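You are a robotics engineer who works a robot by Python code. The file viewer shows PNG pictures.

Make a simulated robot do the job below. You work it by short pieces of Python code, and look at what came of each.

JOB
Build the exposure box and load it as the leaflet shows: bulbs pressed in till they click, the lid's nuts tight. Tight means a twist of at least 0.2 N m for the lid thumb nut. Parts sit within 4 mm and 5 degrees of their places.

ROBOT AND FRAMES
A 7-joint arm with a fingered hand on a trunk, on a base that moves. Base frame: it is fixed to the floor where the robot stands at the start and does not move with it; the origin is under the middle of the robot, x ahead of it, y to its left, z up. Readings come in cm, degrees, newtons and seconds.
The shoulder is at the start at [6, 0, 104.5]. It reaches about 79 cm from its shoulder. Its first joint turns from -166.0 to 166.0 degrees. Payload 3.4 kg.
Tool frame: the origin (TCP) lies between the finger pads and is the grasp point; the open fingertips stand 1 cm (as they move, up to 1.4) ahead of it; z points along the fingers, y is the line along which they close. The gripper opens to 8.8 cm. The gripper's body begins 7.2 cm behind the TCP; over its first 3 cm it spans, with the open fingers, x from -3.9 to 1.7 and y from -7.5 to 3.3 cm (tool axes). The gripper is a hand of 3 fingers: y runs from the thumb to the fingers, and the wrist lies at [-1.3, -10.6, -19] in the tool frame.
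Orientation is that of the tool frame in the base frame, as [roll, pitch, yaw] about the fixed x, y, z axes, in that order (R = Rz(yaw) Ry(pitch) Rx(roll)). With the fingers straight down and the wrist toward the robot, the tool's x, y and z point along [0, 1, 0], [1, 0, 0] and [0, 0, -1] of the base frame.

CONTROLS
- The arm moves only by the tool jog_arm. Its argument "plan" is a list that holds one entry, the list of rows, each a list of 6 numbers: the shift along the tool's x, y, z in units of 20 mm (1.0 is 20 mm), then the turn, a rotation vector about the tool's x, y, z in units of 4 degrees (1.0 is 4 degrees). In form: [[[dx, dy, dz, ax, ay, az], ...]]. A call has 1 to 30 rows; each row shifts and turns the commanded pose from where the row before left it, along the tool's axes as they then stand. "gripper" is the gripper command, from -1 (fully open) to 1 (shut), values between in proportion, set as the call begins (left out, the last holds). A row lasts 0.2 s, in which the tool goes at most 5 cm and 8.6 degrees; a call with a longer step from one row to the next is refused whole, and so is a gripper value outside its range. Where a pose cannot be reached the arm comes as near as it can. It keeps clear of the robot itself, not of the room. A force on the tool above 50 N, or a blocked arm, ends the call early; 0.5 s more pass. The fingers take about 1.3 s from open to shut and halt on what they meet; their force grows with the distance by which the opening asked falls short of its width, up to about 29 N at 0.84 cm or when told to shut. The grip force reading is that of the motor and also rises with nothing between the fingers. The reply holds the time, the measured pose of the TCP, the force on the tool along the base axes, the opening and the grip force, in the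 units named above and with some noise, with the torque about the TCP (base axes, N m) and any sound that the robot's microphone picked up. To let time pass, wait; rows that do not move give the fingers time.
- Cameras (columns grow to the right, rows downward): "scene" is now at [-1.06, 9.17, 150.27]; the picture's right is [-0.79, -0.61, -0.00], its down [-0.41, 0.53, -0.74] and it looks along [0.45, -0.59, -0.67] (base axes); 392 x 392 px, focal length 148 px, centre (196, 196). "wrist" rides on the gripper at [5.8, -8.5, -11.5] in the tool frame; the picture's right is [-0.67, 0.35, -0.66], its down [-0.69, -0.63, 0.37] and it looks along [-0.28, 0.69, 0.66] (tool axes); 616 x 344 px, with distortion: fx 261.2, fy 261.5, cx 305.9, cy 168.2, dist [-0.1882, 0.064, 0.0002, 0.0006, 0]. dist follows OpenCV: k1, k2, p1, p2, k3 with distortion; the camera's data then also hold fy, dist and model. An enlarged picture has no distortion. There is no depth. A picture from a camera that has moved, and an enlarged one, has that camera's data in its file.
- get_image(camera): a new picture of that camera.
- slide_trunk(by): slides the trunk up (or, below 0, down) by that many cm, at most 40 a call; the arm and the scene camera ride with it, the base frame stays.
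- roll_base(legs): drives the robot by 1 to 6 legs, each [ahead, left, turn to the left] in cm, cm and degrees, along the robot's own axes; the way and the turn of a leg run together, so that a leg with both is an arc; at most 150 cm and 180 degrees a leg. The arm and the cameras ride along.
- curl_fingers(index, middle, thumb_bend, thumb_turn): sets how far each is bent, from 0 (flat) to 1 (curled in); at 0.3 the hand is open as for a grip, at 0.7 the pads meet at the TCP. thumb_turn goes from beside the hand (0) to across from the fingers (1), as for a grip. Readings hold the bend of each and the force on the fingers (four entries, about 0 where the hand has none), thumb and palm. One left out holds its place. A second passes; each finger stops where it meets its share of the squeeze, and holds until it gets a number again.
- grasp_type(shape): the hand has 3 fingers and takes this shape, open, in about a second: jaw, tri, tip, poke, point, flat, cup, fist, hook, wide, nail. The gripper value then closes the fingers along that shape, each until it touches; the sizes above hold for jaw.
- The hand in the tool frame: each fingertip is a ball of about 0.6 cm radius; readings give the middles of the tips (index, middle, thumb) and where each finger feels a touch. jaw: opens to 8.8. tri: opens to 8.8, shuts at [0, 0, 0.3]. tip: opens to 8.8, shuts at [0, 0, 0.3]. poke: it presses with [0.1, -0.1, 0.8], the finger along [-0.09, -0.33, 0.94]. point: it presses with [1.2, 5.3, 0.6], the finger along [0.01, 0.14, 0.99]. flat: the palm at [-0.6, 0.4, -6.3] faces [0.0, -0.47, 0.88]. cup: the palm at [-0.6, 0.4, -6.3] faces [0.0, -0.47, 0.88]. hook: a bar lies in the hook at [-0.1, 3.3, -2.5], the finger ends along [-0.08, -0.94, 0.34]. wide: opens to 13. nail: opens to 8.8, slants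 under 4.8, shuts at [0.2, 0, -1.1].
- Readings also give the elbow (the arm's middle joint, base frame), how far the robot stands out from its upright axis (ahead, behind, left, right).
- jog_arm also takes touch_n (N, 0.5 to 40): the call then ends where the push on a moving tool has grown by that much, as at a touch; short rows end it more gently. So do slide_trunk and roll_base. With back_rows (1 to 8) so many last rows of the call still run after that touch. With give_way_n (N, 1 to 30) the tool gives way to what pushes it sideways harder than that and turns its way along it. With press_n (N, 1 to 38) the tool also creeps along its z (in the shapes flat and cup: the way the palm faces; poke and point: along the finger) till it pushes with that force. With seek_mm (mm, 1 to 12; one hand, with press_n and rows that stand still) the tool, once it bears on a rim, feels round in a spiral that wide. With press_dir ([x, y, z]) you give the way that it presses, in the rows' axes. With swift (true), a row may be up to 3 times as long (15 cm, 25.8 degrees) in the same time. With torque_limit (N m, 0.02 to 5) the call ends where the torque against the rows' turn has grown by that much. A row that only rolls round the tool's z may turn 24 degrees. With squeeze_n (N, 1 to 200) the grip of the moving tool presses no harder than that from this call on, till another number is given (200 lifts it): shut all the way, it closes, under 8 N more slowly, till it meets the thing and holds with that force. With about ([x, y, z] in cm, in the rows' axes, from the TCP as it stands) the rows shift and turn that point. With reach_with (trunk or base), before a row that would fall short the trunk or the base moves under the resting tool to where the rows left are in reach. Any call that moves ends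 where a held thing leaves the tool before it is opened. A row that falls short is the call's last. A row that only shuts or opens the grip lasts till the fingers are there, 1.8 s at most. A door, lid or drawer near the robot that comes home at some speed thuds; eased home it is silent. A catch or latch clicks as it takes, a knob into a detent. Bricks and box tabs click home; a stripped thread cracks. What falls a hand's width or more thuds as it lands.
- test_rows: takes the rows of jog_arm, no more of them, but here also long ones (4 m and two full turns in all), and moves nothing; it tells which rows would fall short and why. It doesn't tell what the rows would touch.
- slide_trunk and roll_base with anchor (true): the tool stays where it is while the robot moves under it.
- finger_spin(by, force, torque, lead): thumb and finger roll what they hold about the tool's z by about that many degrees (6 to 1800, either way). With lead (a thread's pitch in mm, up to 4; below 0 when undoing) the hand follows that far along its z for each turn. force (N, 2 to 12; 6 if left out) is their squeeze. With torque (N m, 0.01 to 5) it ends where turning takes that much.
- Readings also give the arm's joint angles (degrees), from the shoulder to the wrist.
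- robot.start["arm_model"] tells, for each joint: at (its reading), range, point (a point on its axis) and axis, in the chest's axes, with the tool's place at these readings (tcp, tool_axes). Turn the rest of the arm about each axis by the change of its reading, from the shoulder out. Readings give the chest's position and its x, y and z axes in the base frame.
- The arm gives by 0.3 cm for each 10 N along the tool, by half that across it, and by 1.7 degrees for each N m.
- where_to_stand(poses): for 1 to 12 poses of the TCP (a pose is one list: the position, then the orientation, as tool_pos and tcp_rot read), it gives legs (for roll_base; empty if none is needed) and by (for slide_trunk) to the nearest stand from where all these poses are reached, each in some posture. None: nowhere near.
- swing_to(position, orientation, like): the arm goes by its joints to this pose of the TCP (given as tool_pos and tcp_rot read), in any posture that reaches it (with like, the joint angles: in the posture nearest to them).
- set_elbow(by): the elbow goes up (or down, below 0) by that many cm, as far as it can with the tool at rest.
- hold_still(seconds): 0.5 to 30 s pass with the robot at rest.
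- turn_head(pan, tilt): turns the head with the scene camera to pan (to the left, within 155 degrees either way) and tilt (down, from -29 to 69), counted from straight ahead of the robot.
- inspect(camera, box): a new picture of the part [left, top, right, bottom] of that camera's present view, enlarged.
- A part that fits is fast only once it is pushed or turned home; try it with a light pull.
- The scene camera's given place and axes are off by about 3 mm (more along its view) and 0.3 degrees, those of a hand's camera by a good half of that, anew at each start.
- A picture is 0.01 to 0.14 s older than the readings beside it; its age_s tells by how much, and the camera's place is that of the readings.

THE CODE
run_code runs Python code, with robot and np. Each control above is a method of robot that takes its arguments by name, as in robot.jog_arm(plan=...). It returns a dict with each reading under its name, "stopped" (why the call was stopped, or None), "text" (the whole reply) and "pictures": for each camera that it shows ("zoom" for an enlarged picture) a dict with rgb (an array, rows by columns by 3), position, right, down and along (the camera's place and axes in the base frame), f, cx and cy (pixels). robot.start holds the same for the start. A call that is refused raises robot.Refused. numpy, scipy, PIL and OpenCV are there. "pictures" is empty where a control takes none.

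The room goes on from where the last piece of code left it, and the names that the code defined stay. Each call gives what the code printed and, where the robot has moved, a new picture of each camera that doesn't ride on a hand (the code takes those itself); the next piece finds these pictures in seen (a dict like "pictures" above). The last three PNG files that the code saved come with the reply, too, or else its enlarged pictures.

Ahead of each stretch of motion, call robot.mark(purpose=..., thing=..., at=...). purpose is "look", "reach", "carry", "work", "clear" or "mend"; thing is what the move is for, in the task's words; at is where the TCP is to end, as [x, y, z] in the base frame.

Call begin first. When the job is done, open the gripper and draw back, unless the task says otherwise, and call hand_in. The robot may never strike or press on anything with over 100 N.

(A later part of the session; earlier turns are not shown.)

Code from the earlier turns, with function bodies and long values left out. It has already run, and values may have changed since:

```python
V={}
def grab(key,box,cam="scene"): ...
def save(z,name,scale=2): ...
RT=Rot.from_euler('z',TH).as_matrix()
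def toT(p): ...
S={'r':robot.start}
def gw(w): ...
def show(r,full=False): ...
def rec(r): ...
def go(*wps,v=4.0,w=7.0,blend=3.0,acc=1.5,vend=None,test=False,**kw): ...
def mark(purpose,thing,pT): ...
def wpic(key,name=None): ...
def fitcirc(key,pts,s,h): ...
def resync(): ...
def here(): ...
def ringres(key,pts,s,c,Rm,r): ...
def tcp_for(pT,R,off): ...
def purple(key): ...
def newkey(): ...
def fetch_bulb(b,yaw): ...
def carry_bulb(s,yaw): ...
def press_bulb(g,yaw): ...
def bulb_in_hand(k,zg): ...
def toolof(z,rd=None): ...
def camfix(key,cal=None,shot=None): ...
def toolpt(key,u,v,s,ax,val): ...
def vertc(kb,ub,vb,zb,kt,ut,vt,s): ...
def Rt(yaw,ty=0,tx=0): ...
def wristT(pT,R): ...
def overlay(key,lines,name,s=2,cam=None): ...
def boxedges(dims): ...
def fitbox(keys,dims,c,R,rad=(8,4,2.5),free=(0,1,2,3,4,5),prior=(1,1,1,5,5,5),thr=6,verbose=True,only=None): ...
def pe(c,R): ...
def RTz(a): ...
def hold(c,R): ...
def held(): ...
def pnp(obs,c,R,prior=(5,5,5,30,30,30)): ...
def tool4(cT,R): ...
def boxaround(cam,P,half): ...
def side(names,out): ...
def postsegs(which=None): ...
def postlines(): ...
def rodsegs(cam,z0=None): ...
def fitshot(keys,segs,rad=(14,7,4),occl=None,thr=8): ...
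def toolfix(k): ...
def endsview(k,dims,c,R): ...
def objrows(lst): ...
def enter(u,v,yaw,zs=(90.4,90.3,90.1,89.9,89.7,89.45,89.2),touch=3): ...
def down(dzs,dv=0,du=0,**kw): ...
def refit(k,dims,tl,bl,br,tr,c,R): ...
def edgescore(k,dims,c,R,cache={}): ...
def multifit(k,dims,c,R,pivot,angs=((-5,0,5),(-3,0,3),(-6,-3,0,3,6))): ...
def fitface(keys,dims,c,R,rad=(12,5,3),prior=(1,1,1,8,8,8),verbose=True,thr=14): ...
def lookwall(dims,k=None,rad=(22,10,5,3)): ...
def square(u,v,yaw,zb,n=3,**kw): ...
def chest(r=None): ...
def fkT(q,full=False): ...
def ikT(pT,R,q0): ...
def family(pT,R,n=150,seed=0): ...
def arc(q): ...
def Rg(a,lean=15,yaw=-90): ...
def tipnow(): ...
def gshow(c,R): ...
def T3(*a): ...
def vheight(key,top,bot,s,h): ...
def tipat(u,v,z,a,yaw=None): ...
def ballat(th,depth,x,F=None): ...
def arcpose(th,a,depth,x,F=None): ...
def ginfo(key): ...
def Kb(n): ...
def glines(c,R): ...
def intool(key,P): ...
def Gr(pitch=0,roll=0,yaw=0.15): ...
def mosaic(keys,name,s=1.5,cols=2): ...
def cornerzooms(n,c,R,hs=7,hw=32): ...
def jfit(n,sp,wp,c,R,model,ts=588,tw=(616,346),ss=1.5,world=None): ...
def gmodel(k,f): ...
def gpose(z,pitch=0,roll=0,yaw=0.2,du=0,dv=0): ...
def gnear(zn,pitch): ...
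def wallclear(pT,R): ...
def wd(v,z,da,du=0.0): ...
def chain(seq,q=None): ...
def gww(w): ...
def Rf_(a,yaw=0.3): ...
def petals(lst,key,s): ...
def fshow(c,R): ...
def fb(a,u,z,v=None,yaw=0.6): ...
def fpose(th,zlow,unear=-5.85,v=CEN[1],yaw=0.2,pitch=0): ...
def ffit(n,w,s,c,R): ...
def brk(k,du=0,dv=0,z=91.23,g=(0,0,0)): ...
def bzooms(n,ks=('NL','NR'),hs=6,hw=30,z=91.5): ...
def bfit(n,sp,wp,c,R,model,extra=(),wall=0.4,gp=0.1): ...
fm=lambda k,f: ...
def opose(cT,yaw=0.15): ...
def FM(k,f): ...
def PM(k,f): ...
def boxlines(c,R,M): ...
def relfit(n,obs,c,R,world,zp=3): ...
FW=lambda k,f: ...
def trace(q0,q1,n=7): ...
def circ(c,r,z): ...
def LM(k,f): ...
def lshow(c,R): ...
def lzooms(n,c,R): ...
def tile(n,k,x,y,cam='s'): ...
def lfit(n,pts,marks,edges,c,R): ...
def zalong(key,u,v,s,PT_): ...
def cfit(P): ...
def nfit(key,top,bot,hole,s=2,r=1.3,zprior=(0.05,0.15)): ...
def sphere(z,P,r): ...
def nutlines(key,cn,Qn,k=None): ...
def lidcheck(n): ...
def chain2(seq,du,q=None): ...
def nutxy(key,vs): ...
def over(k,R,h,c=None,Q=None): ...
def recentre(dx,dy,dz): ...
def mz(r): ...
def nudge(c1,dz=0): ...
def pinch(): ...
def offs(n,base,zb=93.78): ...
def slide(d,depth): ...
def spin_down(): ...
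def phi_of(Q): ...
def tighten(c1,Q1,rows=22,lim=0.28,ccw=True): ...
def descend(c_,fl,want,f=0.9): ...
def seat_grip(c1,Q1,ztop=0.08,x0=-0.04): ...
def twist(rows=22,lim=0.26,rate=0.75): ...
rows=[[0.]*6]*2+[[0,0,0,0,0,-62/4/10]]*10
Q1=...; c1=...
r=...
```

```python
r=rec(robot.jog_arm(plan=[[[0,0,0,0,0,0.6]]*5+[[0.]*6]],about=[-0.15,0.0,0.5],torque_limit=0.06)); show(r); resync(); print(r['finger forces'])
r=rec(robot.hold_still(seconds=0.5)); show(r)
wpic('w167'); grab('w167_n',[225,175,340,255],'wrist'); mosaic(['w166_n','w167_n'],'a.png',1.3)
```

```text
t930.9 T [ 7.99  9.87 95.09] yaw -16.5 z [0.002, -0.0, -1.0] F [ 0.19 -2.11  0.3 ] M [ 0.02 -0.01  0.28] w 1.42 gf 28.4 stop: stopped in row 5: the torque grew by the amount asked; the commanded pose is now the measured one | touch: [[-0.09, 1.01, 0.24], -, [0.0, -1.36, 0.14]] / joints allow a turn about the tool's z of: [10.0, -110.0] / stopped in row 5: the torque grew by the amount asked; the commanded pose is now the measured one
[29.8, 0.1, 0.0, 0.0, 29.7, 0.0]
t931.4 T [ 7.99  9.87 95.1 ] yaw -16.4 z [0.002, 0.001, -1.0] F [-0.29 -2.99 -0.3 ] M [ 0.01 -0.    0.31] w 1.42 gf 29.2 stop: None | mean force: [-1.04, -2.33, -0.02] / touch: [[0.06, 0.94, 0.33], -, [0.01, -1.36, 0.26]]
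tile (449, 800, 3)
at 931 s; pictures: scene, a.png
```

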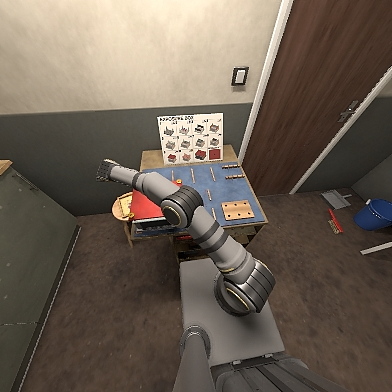

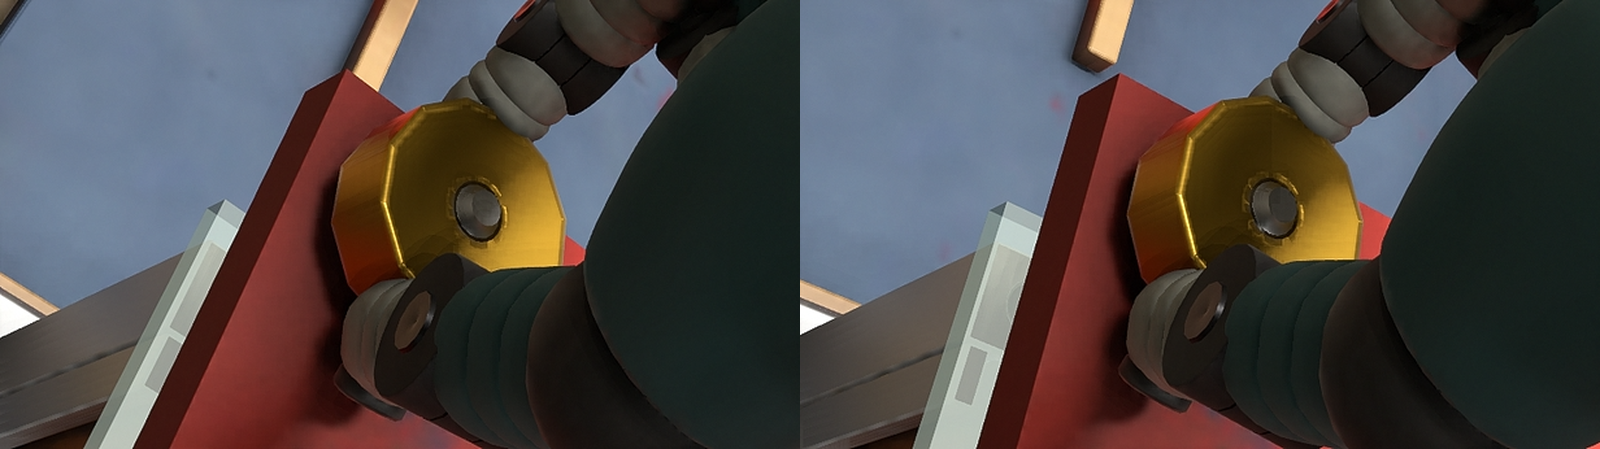

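```python
p=here()
mark('clear','thumb nut',p+np.array([0,0,2.5]))
r=rec(robot.jog_arm(plan=[[[0.]*6]*3],gripper=gw(3.7))); show(r); resync()
mark('reach','thumb nut',np.array([-9.15,10.0,97.0]))
p=here()
r=go((np.array([p[0],p[1],98.3]),S['R']),(np.array([-9.15,10.0,97.6]),-7.7),(np.array([-9.15,10.0,97.0]),-7.7),blend=1.0)
wpic('w168'); grab('w168_n',[200,165,340,265],'wrist'); save(V['w168_n'],'a.png',2)
```

```text
t933.2 T [ 7.98  9.9  95.13] yaw -16.8 z [-0.001, 0.002, -1.0] F [ 0.47 -0.55 -0.3 ] M [0.   0.   0.02] w 3.7 gf 0.1 stop: None | mean force: [-0.07, -0.26, -0.25] / joints allow a turn about the tool's z of: [10.0, -110.0]
t935.4 T [-9.16 10.21 97.  ] yaw -7.8 z [0.003, -0.0, -1.0] F [-0.36 -0.17 -0.6 ] M [-0.01 -0.02 -0.03] w 3.69 gf 0.0 stop: None | joints allow a turn about the tool's z of: [70.0, -180.0]
at 935 s; pictures: scene, a.png
```

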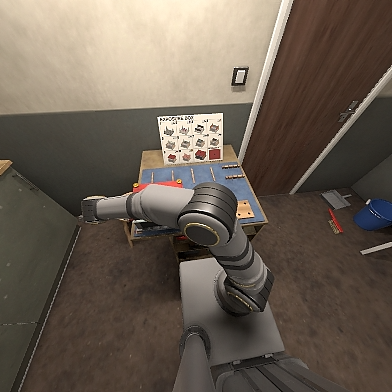

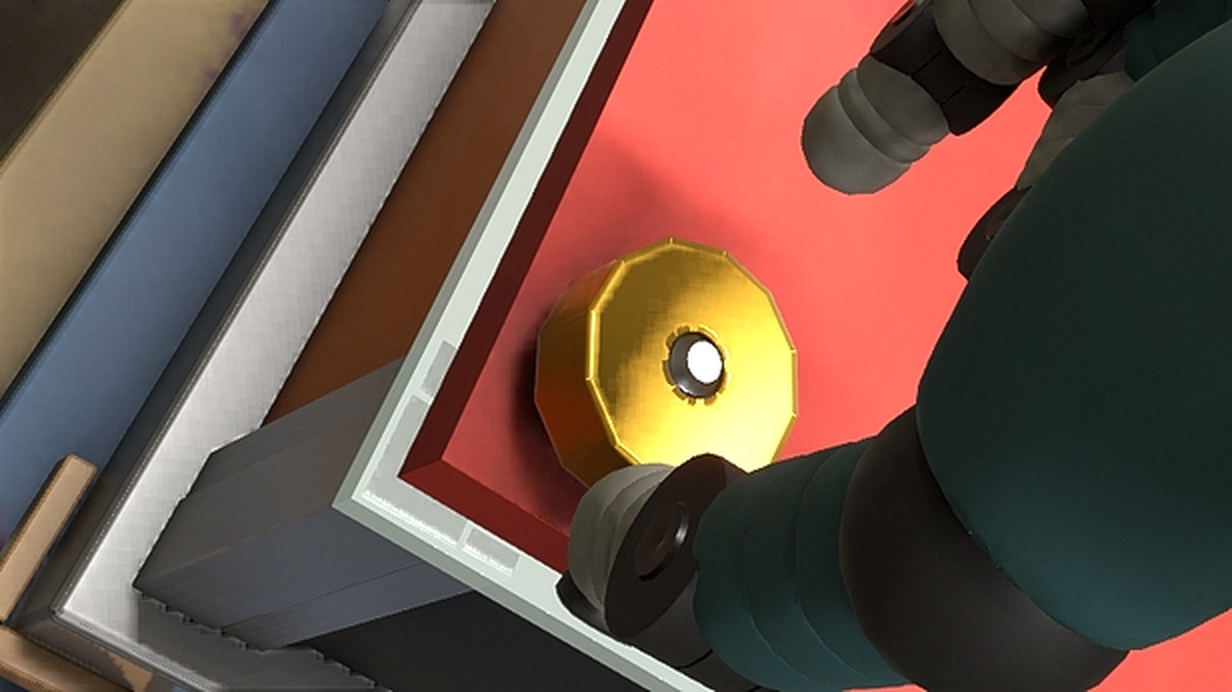

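```python
c1,Q1=nfit('w168_n',{11:(618,446),0:(591,379),1:(591,310),2:(621,260),3:(672,240),4:(724,251),5:(770,293),6:(795,351),7:(796,414)},{11:(562,467),0:(536,403),1:(538,336)},(697,366),zprior=(1.9,0.1))
pp,Rr=toolof(V['w168']); print(toT(pp+Rr@c1), phi_of(Q1))
r=seat_grip(c1,Q1,ztop=0.12)
wpic('w169'); grab('w169_n',[225,175,340,255],'wrist')
if min(r['finger forces'][0],r['finger forces'][4])>20:
    r=twist(20,0.23,0.4)
    r=rec(robot.hold_still(seconds=0.5)); show(r)
    wpic('w170'); grab('w170_n',[225,175,340,255],'wrist'); mosaic(['w169_n','w170_n'],'a.png',1.3)
```

```text
nut top [-0.33  0.16  1.95] tilt x,y [178.9 180.2] phi 14.4 hub bottom [-0.32  0.13  3.45] res 1.1
[-9.08  9.86 95.02] 14.382728641319865
shift [-0.29  0.14  1.83] turn -0.6
t936.7 T [-9.11  9.85 95.08] yaw -7.4 z [0.002, -0.0, -1.0] F [ 0.2  -0.68 -1.4 ] M [-0.01 -0.    0.  ] w 3.32 gf 0.0 stop: None | joints allow a turn about the tool's z of: [80.0, -180.0]
t938.4 T [-9.04  9.89 95.11] yaw -7.5 z [0.002, -0.0, -1.0] F [ 1.   -0.75 -0.4 ] M [-0.02 -0.01 -0.03] w 1.41 gf 29.1 stop: None | mean force: [0.38, -0.84, 0.08] / touch: [[-0.02, 1.02, 0.31], -, [-0.06, -1.33, 0.16]] / joints allow a turn about the tool's z of: [80.0, -180.0]
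[29.3, 0.1, 0.0, 0.0, 27.4, 0.0]
t945.2 T [-9.04  9.88 95.1 ] yaw -38.5 z [0.0, -0.002, -1.0] F [ 1.71 -2.08  0.  ] M [ 0.01 -0.03  0.18] w 1.34 gf 29.1 stop: None | touch: [[0.17, 1.06, 0.24], -, [-0.05, -1.37, 0.26]] / joints allow a turn about the tool's z of: [50.0, -220.0]
[29.2, 0.0, 0.0, 0.0, 26.9, 0.1]
t945.7 T [-9.05  9.87 95.1 ] yaw -38.7 z [0.002, -0.004, -1.0] F [ 2.35 -1.79  0.2 ] M [-0.01 -0.02  0.22] w 1.34 gf 29.6 stop: None | mean force: [-0.13, -2.68, -0.05] / touch: [[0.08, 1.03, 0.32], -, [-0.01, -1.42, 0.2]]
tile (449, 800, 3)
at 946 s; pictures: scene, a.png
```

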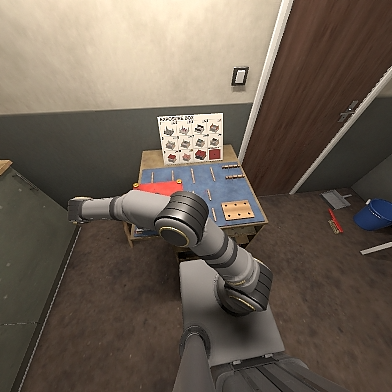

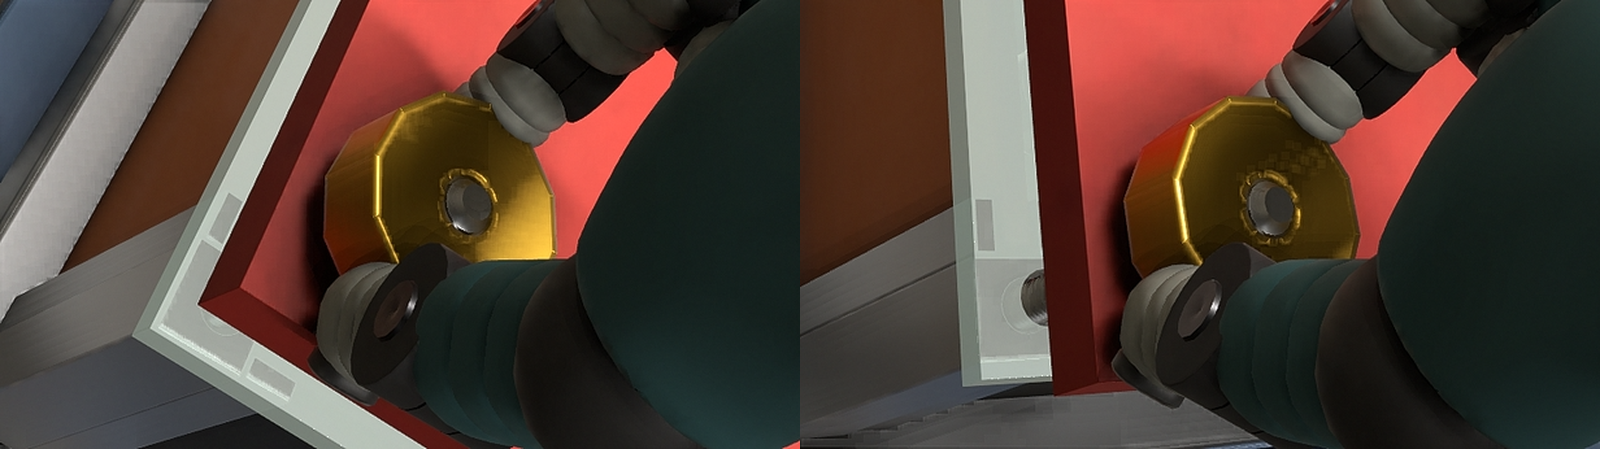

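```python
r=twist(18,0.07,0.4)
r=rec(robot.hold_still(seconds=0.5)); show(r)
wpic('w171'); grab('w171_n',[225,175,340,255],'wrist'); mosaic(['w170_n','w171_n'],'a.png',1.3)
```

```text
t949.9 T [-9.03  9.88 95.09] yaw -54.9 z [0.0, -0.006, -1.0] F [ 0.45 -1.    0.4 ] M [-0.01 -0.    0.26] w 1.34 gf 28.5 stop: stopped in row 11: the torque grew by the amount asked; the commanded pose is now the measured one | touch: [[-0.03, 1.05, 0.19], -, [0.09, -1.38, 0.23]] / joints allow a turn about the tool's z of: [30.0, -230.0] / stopped in row 11: the torque grew by the amount asked; the commanded pose is now the measured one
[29.4, 0.1, 0.0, 0.1, 27.8, 0.0]
t950.4 T [-9.03  9.88 95.09] yaw -54.9 z [-0.001, -0.005, -1.0] F [ 1.44 -0.99  0.2 ] M [-0.02 -0.03  0.24] w 1.34 gf 29.3 stop: None | mean force: [1.11, -1.41, 0.25] / touch: [[-0.04, 1.08, 0.29], -, [0.09, -1.36, 0.2]]
tile (449, 800, 3)
at 950 s; pictures: scene, a.png
```

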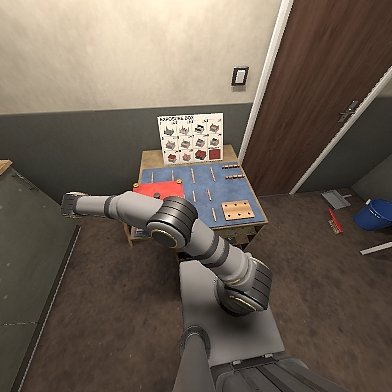

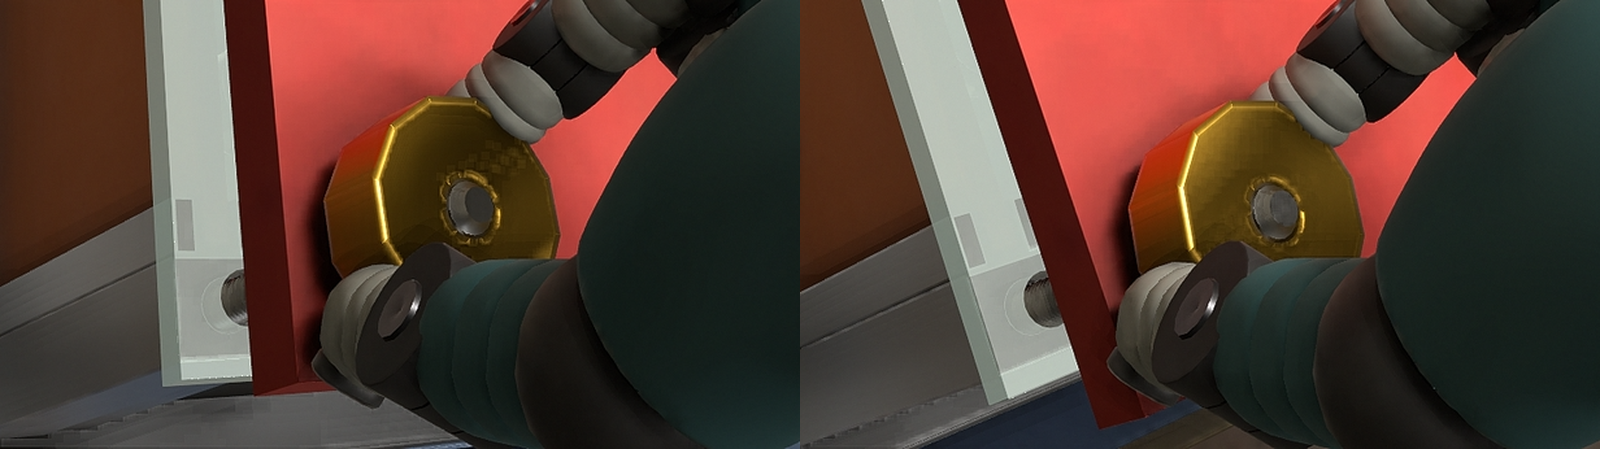

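```python
for k in ('w171_n','w167_n'): save(V[k],{'w171_n':'a.png','w167_n':'b.png'}[k],2)
```

```text
at 950 s; pictures: a.png, b.png
```

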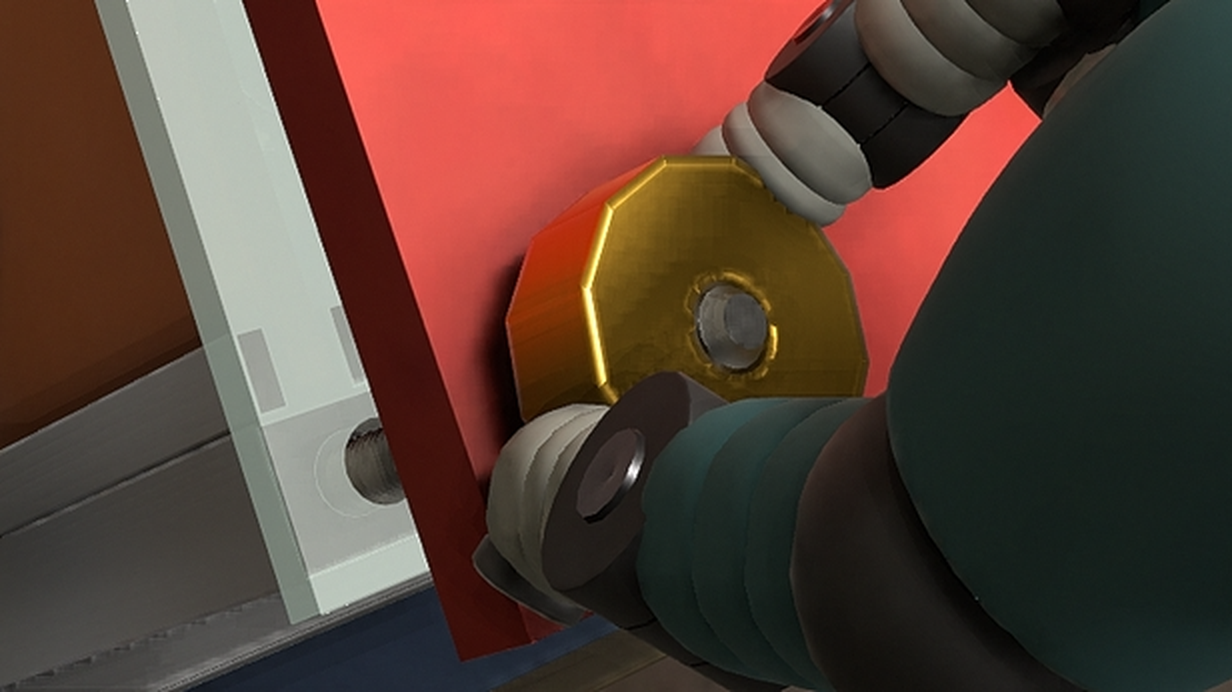

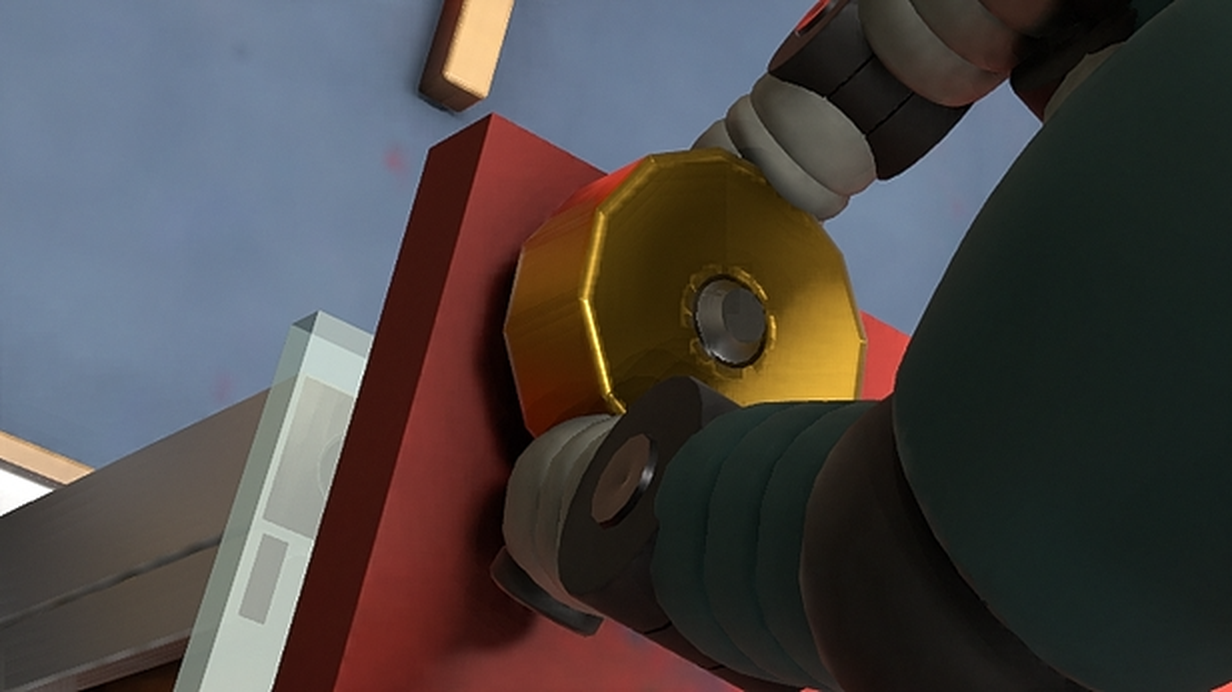

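```python
c1,Q1=nfit('w171_n',{0:(604,385),1:(588,288),2:(608,206),3:(664,158),6:(848,272),7:(867,362)},{1:(507,321),2:(530,238)},(732,326),zprior=(0.12,0.05))
ph=(phi_of(Q1)+15)%30-15
a=ph-19
print(ph,a)
mark('work','thumb nut',here())
rows=[[0.]*6]*2+[[0,0,0,0,0,a/4/3]]*3
r=rec(robot.jog_arm(plan=[rows],about=[float(c1[0]),float(c1[1]),0.5],gripper=gw(3.0))); show(r); resync()
wpic('w172'); grab('w172_n',[225,175,340,255],'wrist'); save(V['w172_n'],'a.png',2)
```

```text
nut top [-0.2  -0.    0.11] tilt x,y [0.4 1. ] phi 1.2 hub bottom [-0.17 -0.02  1.61] res 1.2
1.1539657800347385 -17.84603421996526
t952.8 T [-9.19  9.92 95.17] yaw -37.7 z [0.004, -0.009, -1.0] F [ 0.28  0.35 -0.1 ] M [0.01 0.03 0.01] w 3.16 gf 0.0 stop: None | joints allow a turn about the tool's z of: [50.0, -210.0]
at 953 s; pictures: scene, a.png
```

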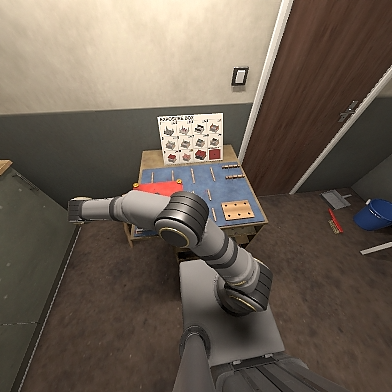

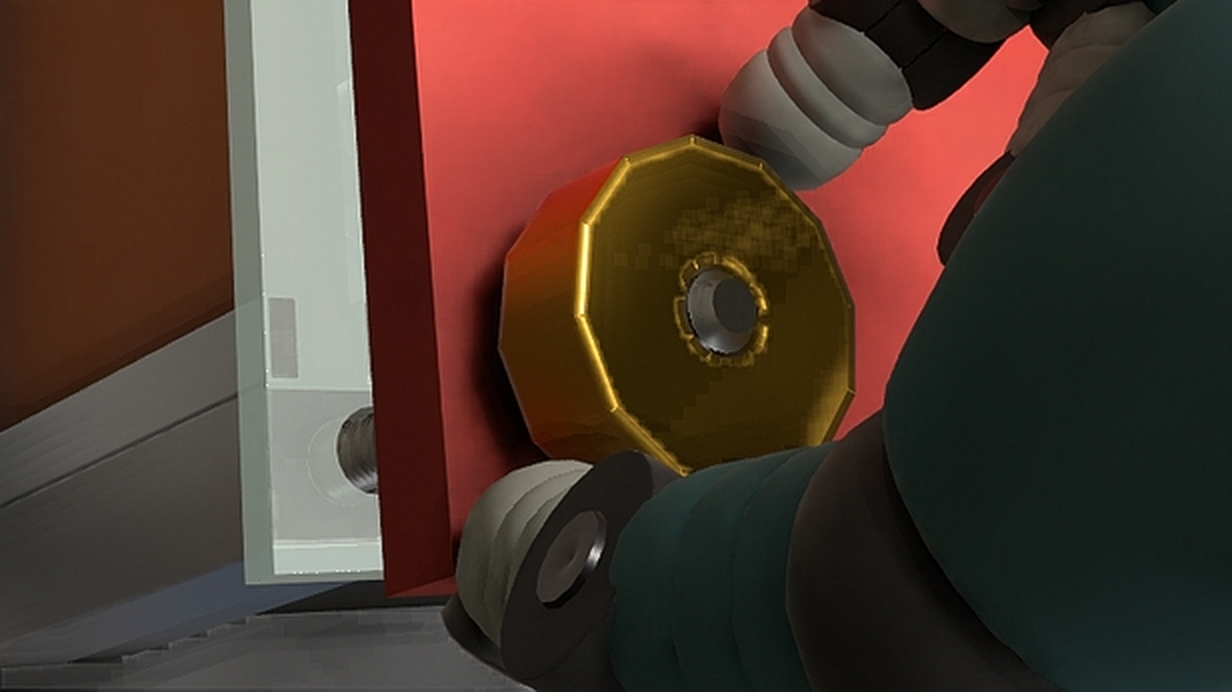

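```python
c1,Q1=nfit('w172_n',{11:(615,409),0:(582,315),1:(585,222),2:(626,158),3:(693,137),4:(762,163),6:(853,302),7:(852,391)},{0:(499,348),1:(506,258)},(724,310),zprior=(0.18,0.05))
print(phi_of(Q1))
r=rec(robot.jog_arm(plan=[[[0.]*6]*3],gripper=1,squeeze_n=200)); show(r); print(r['finger forces']); resync()
wpic('w173'); grab('w173_n',[225,175,340,255],'wrist')
if min(r['finger forces'][0],r['finger forces'][4])>20:
    r=rec(robot.jog_arm(plan=[[[0,0,0,0,0,0.7]]*8],about=[-0.1,0.0,0.5],torque_limit=0.29)); show(r); resync(); print(r['finger forces'])
    r=rec(robot.hold_still(seconds=0.5)); show(r)
    wpic('w174'); grab('w174_n',[225,175,340,255],'wrist'); mosaic(['w173_n','w174_n'],'a.png',1.3)
```

```text
nut top [-0.11  0.09  0.17] tilt x,y [179.3 180.9] phi 17.5 hub bottom [-0.08  0.07  1.67] res 1.5
17.52200803417272
t954.3 T [-9.24  9.95 95.13] yaw -37.7 z [0.001, -0.007, -1.0] F [-1.58  0.82 -0.1 ] M [-0.02 -0.03 -0.07] w 1.62 gf 29.1 stop: None | mean force: [-0.78, 0.28, -0.04] / touch: [[0.17, 1.2, 0.29], -, [0.12, -1.31, 0.11]] / joints allow a turn about the tool's z of: [50.0, -210.0]
[26.0, 0.0, 0.0, 0.1, 27.4, 0.0]
t956.4 T [-9.04  9.86 95.07] yaw -59.6 z [0.001, -0.005, -1.0] F [1.81 2.8  0.2 ] M [ 0.01 -0.02  0.12] w 1.56 gf 29.0 stop: None | touch: [[0.08, 0.97, 0.27], -, [-0.33, -1.34, 0.18]] / joints allow a turn about the tool's z of: [20.0, -240.0]
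[28.6, 0.1, 0.0, 0.0, 30.1, 0.0]
t956.9 T [-9.05  9.85 95.06] yaw -59.6 z [0.001, -0.005, -1.0] F [2.12 2.83 0.6 ] M [0.03 0.   0.18] w 1.54 gf 28.7 stop: None | mean force: [2.27, 2.22, -0.06] / touch: [[0.17, 1.09, 0.3], -, [-0.43, -1.33, 0.16]]
tile (449, 800, 3)
at 957 s; pictures: scene, a.png
```

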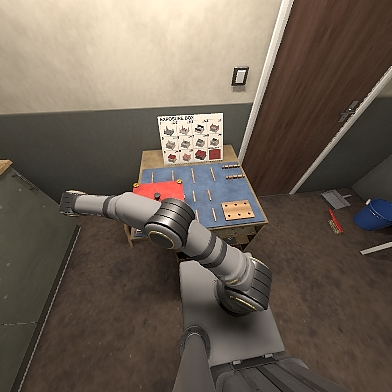

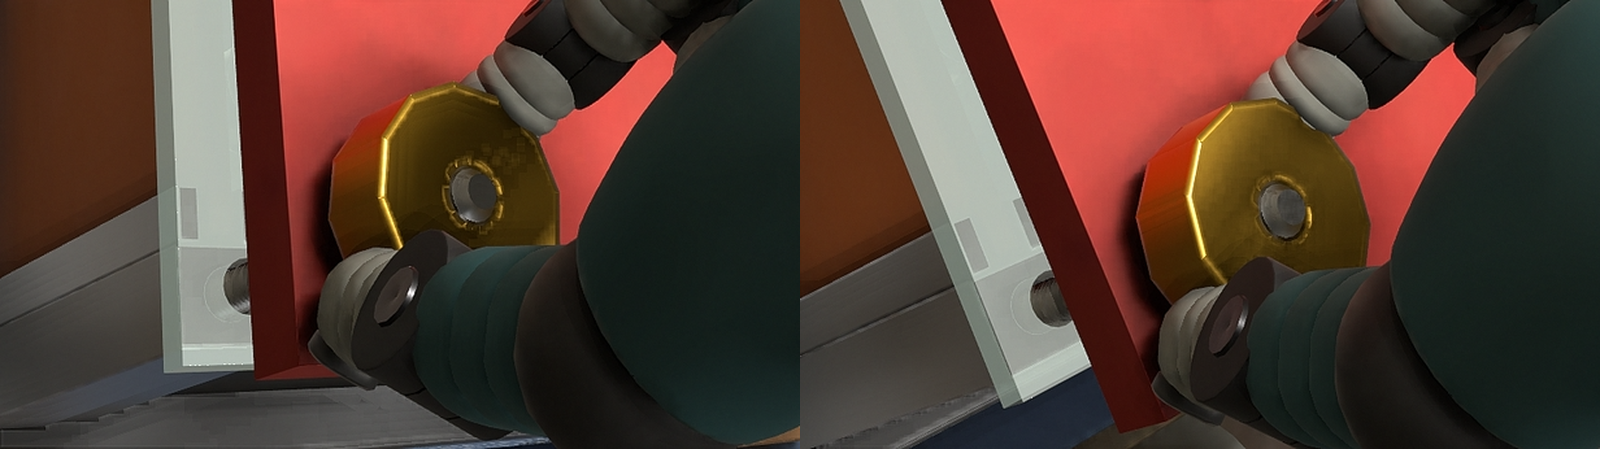

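```python
print(S['r']['fingertips'],S['r']['joint angles'])
for k in ('w166','w167','w170','w171','w173'): print(k,V[k]['read']['fingertips'])
r=rec(robot.jog_arm(plan=[[[0,0,0,0,0,0.6]]*7],about=[-0.2,0.0,0.5],torque_limit=0.13)); show(r); resync(); print(r['finger forces'],r['fingertips'])
r=rec(robot.hold_still(seconds=0.5)); show(r)
wpic('w175'); grab('w175_n',[225,175,340,255],'wrist'); save(V['w174_n'],'a.png',2); save(V['w175_n'],'b.png',2)
```

```text
[[0.04, 1.31, 0.29], [-0.79, -0.22, -4.88], [-0.36, -1.63, 0.2]] [-55.6, 46.2, 10.4, 62.1, -37.7, 95.3, 128.5]
w166 [[0.08, 1.27, 0.32], [-0.73, -0.21, -4.98], [-0.22, -1.71, 0.24]]
w167 [[0.03, 1.37, 0.24], [-0.73, -0.21, -4.98], [-0.09, -1.63, 0.2]]
w170 [[0.09, 1.17, 0.36], [-0.71, -0.28, -4.85], [-0.08, -1.67, 0.19]]
w171 [[-0.03, 1.25, 0.28], [-0.71, -0.28, -4.85], [0.14, -1.66, 0.19]]
w173 [[-0.03, 1.42, 0.25], [-0.81, -0.29, -4.63], [0.14, -1.6, 0.26]]
t958.8 T [-9.05  9.95 95.  ] yaw -68.0 z [-0.0, -0.004, -1.0] F [-1.57 -1.37 -0.4 ] M [ 0.03 -0.03  0.31] w 1.51 gf 29.0 stop: stopped in row 5: the torque grew by the amount asked; the commanded pose is now the measured one | touch: [[0.02, 1.07, 0.21], -, [-0.14, -1.34, 0.22]] / joints allow a turn about the tool's z of: [20.0, -240.0] / stopped in row 5: the torque grew by the amount asked; the commanded pose is now the measured one
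[30.0, 0.0, 0.0, 0.0, 30.3, 0.0] [[0.04, 1.31, 0.29], [-0.79, -0.22, -4.88], [-0.11, -1.68, 0.27]]
t959.3 T [-9.06  9.96 95.01] yaw -67.8 z [-0.001, -0.006, -1.0] F [-1.33 -1.92 -0.4 ] M [-0.03  0.03  0.32] w 1.5 gf 29.0 stop: None | mean force: [-2.08, -0.68, -0.39] / touch: [[0.02, 1.11, 0.3], -, [0.04, -1.21, 0.22]]
at 959 s; pictures: scene, a.png, b.png
```

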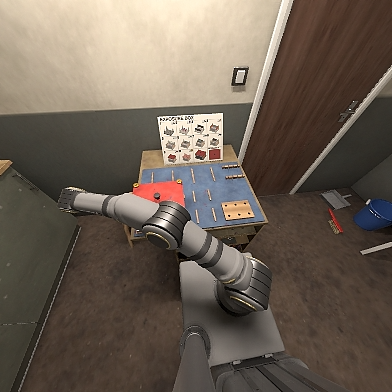

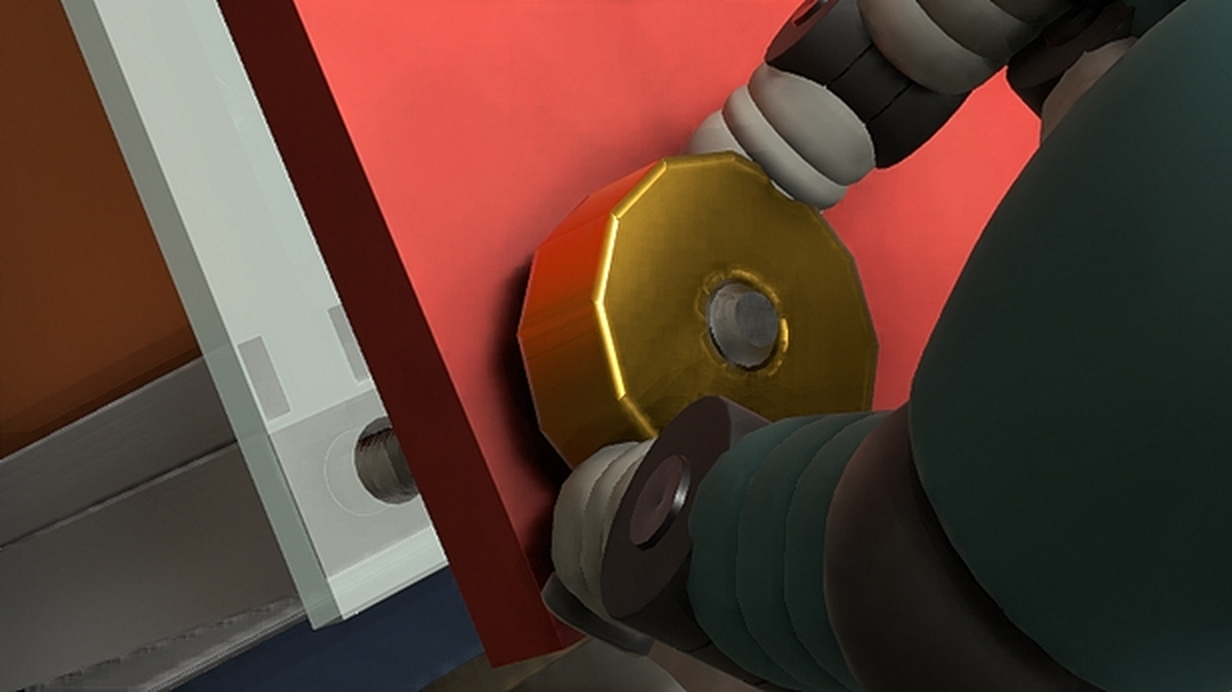

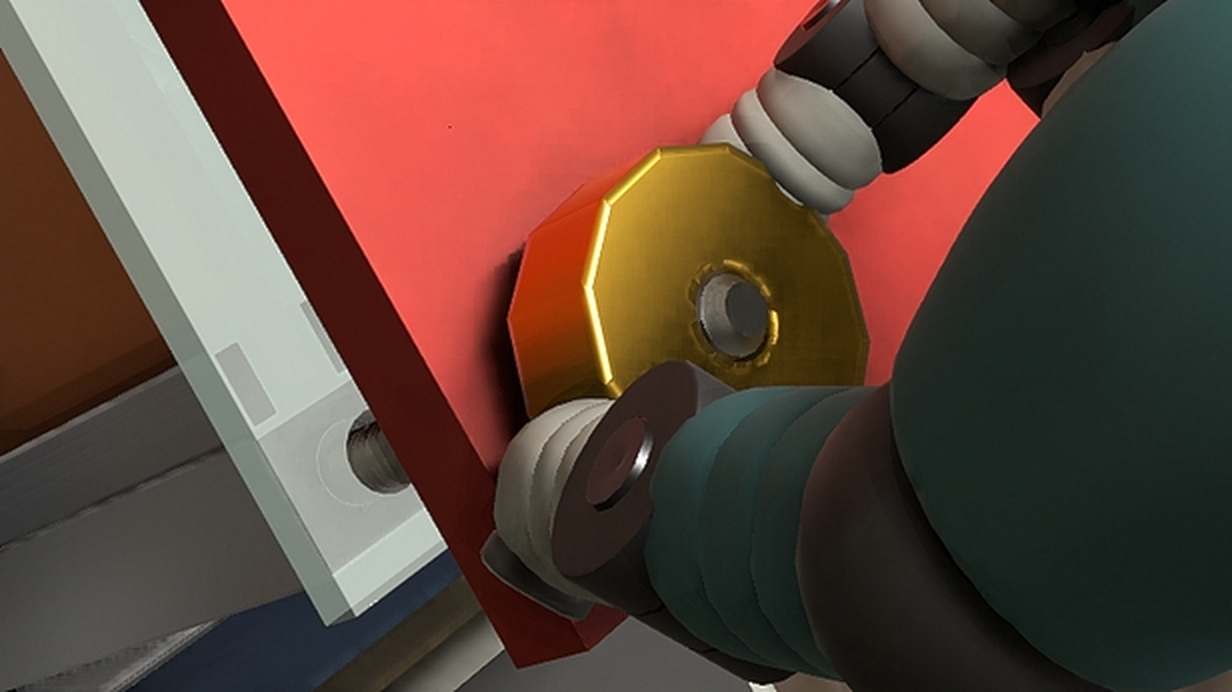

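```python
pp,Rr=toolof(V['w140']); print(np.degrees(np.arctan2((RT.T@Rr)[1,1],(RT.T@Rr)[0,1])))
pp,Rr=toolof(V['w148']); print(np.degrees(np.arctan2((RT.T@Rr)[1,1],(RT.T@Rr)[0,1])))
for y0 in (-45,-60,-75):
    print(y0); chain([((-9.1,10,98.3),-68),((-9.1,-11.1,97.3),y0),((-9.1,-11.1,95.1),y0),((-9.1,-11.1,95.1),y0-25),((-9.1,-11.1,95.1),y0-50)])
save(V['w140_n'],'a.png',2); save(V['w148_n'],'b.png',2)
```

```text
-62.09478436694108
-24.016345333362672
-45
[-9.1 10.  98.3] [-56.  49.   9.  52. -35. 105. 131.] e 0.00 wrist [-14.3  19.3 117.3] elbow [-28.  -8. 119.]
[ -9.1 -11.1  97.3] [-39.   1.   6. 123. -42.  64. 112.] e 0.00 wrist [-17.5  -4.5 116.3] elbow [-37. -24. 131.]
[ -9.1 -11.1  95.1] [-39.   4.   6. 124. -44.  61. 116.] e 0.00 wrist [-17.5  -4.5 114.1] elbow [-36. -23. 131.]
[ -9.1 -11.1  95.1] [-40.  13.   5. 113. -36.  75. 131.] e 0.01 wrist [-13.9  -1.6 114.1] elbow [-33. -21. 129.]
[ -9.1 -11.1  95.1] [-39.  21.   2. 102. -25.  86. 145.] e 0.01 wrist [ -9.5  -0.4 114.1] elbow [-30. -19. 128.]
-60
[-9.1 10.  98.3] [-56.  49.   9.  52. -35. 105. 131.] e 0.00 wrist [-14.3  19.3 117.3] elbow [-28.  -8. 119.]
[ -9.1 -11.1  97.3] [-40.   7.   5. 116. -38.  73. 122.] e 0.00 wrist [-15.5  -2.6 116.3] elbow [-35. -23. 130.]
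[ -9.1 -11.1  95.1] [-40.   9.   5. 117. -39.  70. 125.] e 0.00 wrist [-15.5  -2.6 114.1] elbow [-34. -22. 130.]
[ -9.1 -11.1  95.1] [-39.  18.   3. 106. -30.  82. 139.] e 0.01 wrist [-11.3  -0.7 114.1] elbow [-31. -20. 129.]
[ -9.1 -11.1  95.1] [-38.  24.   0.  96. -18.  92. 153.] e 0.01 wrist [ -6.7  -0.7 114.1] elbow [-29. -18. 127.]
-75
[-9.1 10.  98.3] [-56.  49.   9.  52. -35. 105. 131.] e 0.00 wrist [-14.3  19.3 117.3] elbow [-28.  -8. 119.]
[ -9.1 -11.1  97.3] [-40.  12.   4. 109. -33.  81. 131.] e 0.00 wrist [-13.1  -1.2 116.3] elbow [-33. -21. 130.]
[ -9.1 -11.1  95.1] [-40.  14.   4. 111. -34.  78. 133.] e 0.00 wrist [-13.1  -1.2 114.1] elbow [-33. -20. 129.]
[ -9.1 -11.1  95.1] [-39.  22.   2. 100. -23.  88. 148.] e 0.01 wrist [ -8.5  -0.4 114.1] elbow [-30. -19. 128.]
[ -9.1 -11.1  95.1] [-36.  28.  -2.  92. -11.  96. 162.] e 0.01 wrist [ -4.1  -1.7 114.1] elbow [-28. -18. 126.]
at 959 s; pictures: a.png, b.png
```

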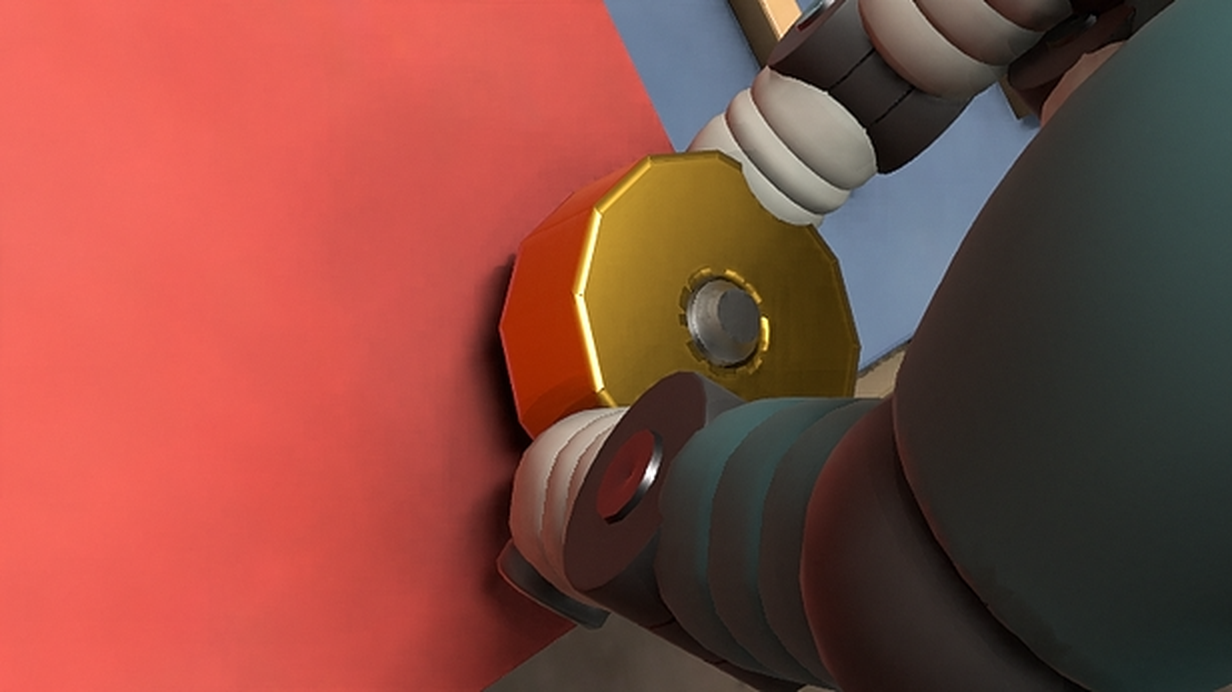

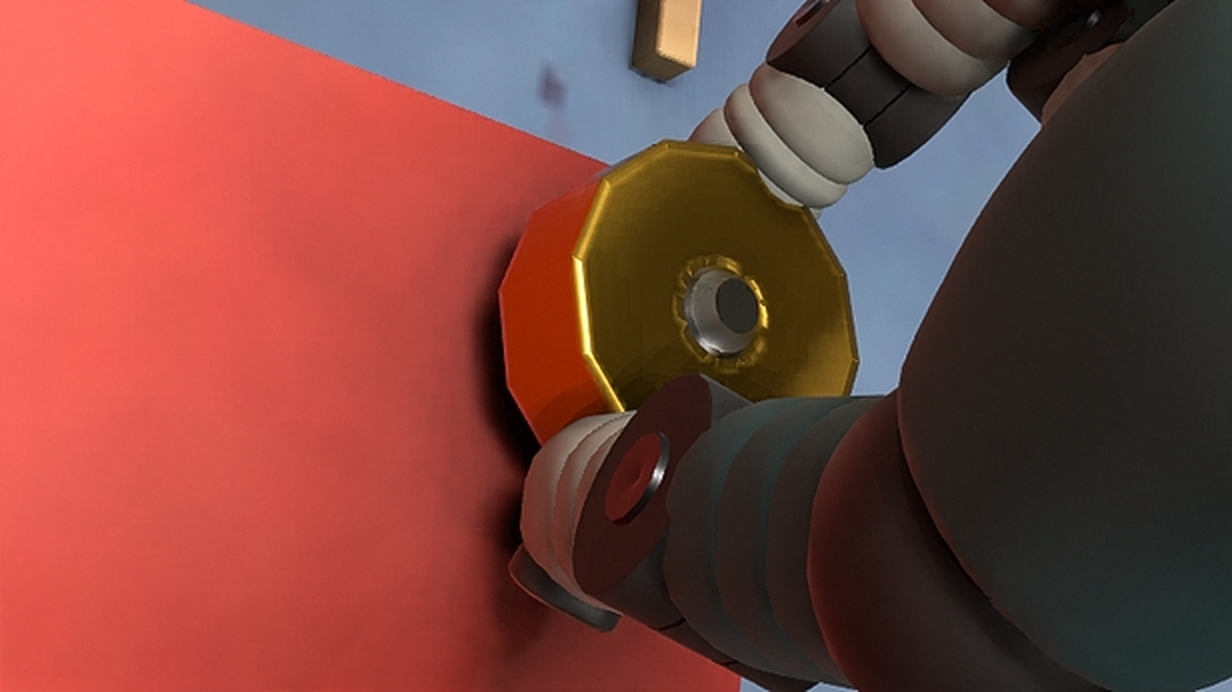

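```python
p=here()
mark('clear','thumb nut',p+np.array([0,0,2.5]))
r=rec(robot.jog_arm(plan=[[[0.]*6]*3],gripper=gw(3.7))); show(r); resync()
mark('reach','thumb nut',np.array([-9.1,-11.15,97.0]))
p=here()
W=[(np.array([p[0],p[1],98.5]),S['R']),(np.array([-9.1,-11.15,98.0]),-47),(np.array([-9.1,-11.15,97.0]),-47)]
go(*W,blend=1.0,test=True)
r=go(*W,blend=1.0); print(r['joint angles'])
wpic('w176'); grab('w176_n',[200,165,340,265],'wrist'); save(V['w176_n'],'a.png',2)
```

```text
t961.0 T [-9.02  9.95 94.98] yaw -68.5 z [-0.0, -0.004, -1.0] F [-0.26  0.1  -0.2 ] M [-0.03 -0.01 -0.02] w 3.71 gf 0.2 stop: None | mean force: [-0.66, 0.04, -0.35] / joints allow a turn about the tool's z of: [20.0, -240.0]
9 every row is in reach
fingertips at the last pose, as now bent (base frame): [[44.6, -15.9, 96.8], [42.9, -13.5, 101.1], [43.0, -11.0, 96.8]]
t963.3 T [ -9.3  -11.21  97.15] yaw -47.1 z [-0.0, 0.0, -1.0] F [0.51 0.56 0.2 ] M [ 0.02 -0.04  0.  ] w 3.71 gf 0.1 stop: None | joints allow a turn about the tool's z of: [130.0, -270.0]
[-40.1, 2.2, 4.9, 121.4, -41.7, 65.1, 113.6]
at 963 s; pictures: scene, a.png
```

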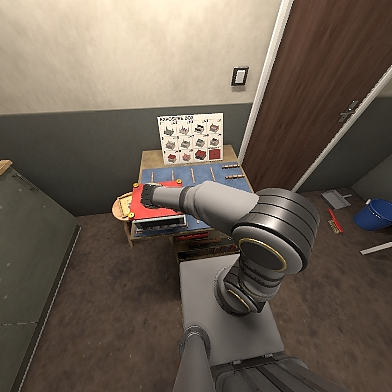

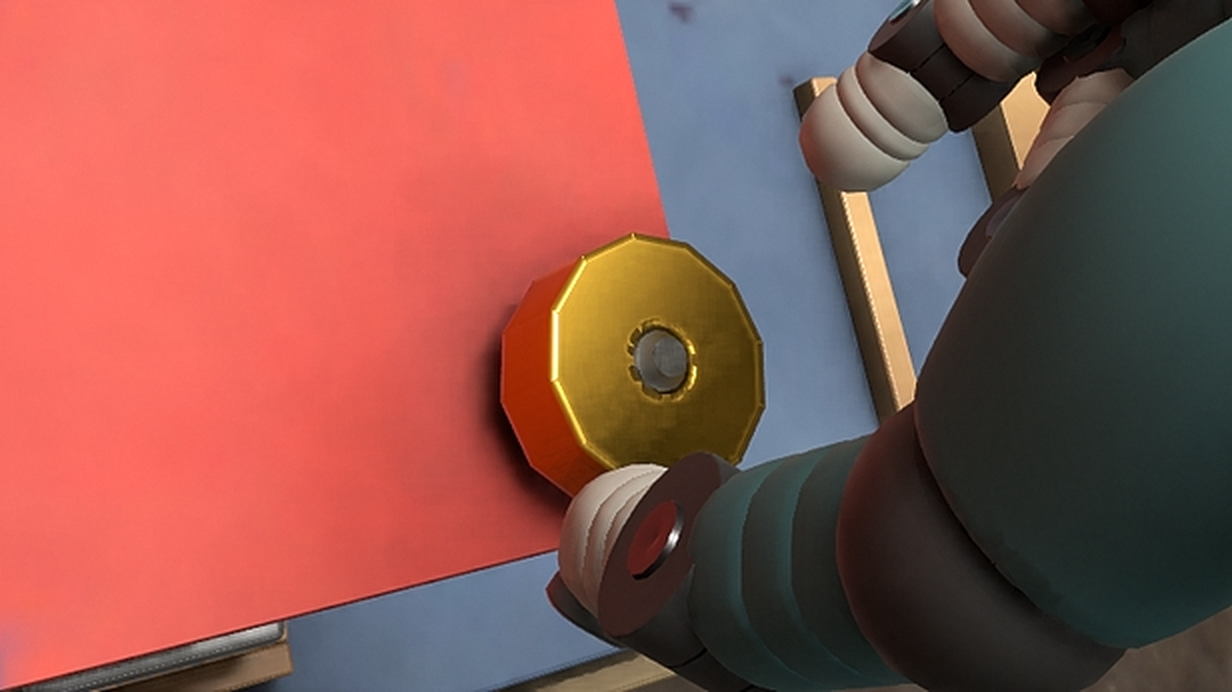

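```python
c1,Q1=nfit('w176_n',{11:(585,446),0:(557,381),1:(556,312),2:(584,259),3:(634,235),4:(686,244),5:(734,285),6:(761,343),7:(763,405)},{11:(530,465),0:(502,401),1:(503,335)},(661,359),zprior=(2.0,0.1))
pp,Rr=toolof(V['w176']); print(toT(pp+Rr@c1), phi_of(Q1))
def yawof(k):
    pp,Rr=toolof(V[k]); M=RT.T@Rr; return np.degrees(np.arctan2(M[1,1],M[0,1]))
ang={'NR0':(phi_of(Q1)-yawof('w176'))%30}; print(ang)
r=seat_grip(c1,Q1,ztop=0.12,x0=-0.1)
wpic('w177'); grab('w177_n',[225,175,340,255],'wrist')
if min(r['finger forces'][0],r['finger forces'][4])>20:
    r=rec(robot.jog_arm(plan=[[[0,0,0,0,0,0.65]]*16],about=[-0.12,0.0,0.5],torque_limit=0.26)); show(r); resync(); print(r['finger forces'],r['fingertips'])
    r=rec(robot.hold_still(seconds=0.5)); show(r)
    wpic('w178'); grab('w178_n',[225,175,340,255],'wrist'); save(V['w177_n'],'a.png',2); save(V['w178_n'],'b.png',2)
```

```text
nut top [-0.08  0.09  2.19] tilt x,y [179.3 181.3] phi 11.8 hub bottom [-0.05  0.07  3.69] res 1.9
[ -9.28 -11.33  94.98] 11.763178724957598
{'NR0': np.float64(28.841081765984036)}
shift [0.02 0.07 2.07] turn -3.2
t964.6 T [ -8.97 -11.17  95.11] yaw -43.8 z [0.003, -0.002, -1.0] F [-0.88  0.48  0.2 ] M [ 0.01 -0.03  0.05] w 3.3 gf 0.0 stop: None | joints allow a turn about the tool's z of: [140.0, -60.0]
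t967.1 T [ -8.98 -11.17  95.08] yaw -43.9 z [0.003, -0.002, -1.0] F [-3.81 -1.29  0.5 ] M [-0.02  0.05 -0.06] w 1.46 gf 28.9 stop: None | mean force: [-0.66, 0.18, 0.08] / touch: [[0.09, 0.98, 0.34], -, [-0.03, -1.36, 0.17]] / joints allow a turn about the tool's z of: [140.0, -60.0]
[27.8, 0.1, 0.0, 0.0, 28.6, 0.0]
t970.5 T [ -8.93 -11.22  95.04] yaw -73.5 z [0.008, -0.001, -1.0] F [2.34 0.4  2.5 ] M [-0.01 -0.04  0.26] w 1.35 gf 29.2 stop: stopped in row 13: the torque grew by the amount asked; the commanded pose is now the measured one | touch: [[0.15, 0.92, 0.33], -, [-0.6, -1.42, 0.25]] / joints allow a turn about the tool's z of: [110.0, -90.0] / stopped in row 13: the torque grew by the amount asked; the commanded pose is now the measured one
[33.5, 0.0, 0.0, 0.0, 32.6, 0.0] [[0.19, 1.2, 0.23], [-0.67, -0.25, -4.87], [-0.56, -1.68, 0.2]]
t971.0 T [ -8.96 -11.23  95.05] yaw -73.3 z [0.007, -0.004, -1.0] F [-0.12  0.27  2.5 ] M [-0.01 -0.04  0.34] w 1.33 gf 29.1 stop: None | mean force: [0.21, -0.21, 1.6] / touch: [[0.05, 0.96, 0.34], -, [-0.54, -1.42, 0.19]]
at 971 s; pictures: scene, a.png, b.png
```

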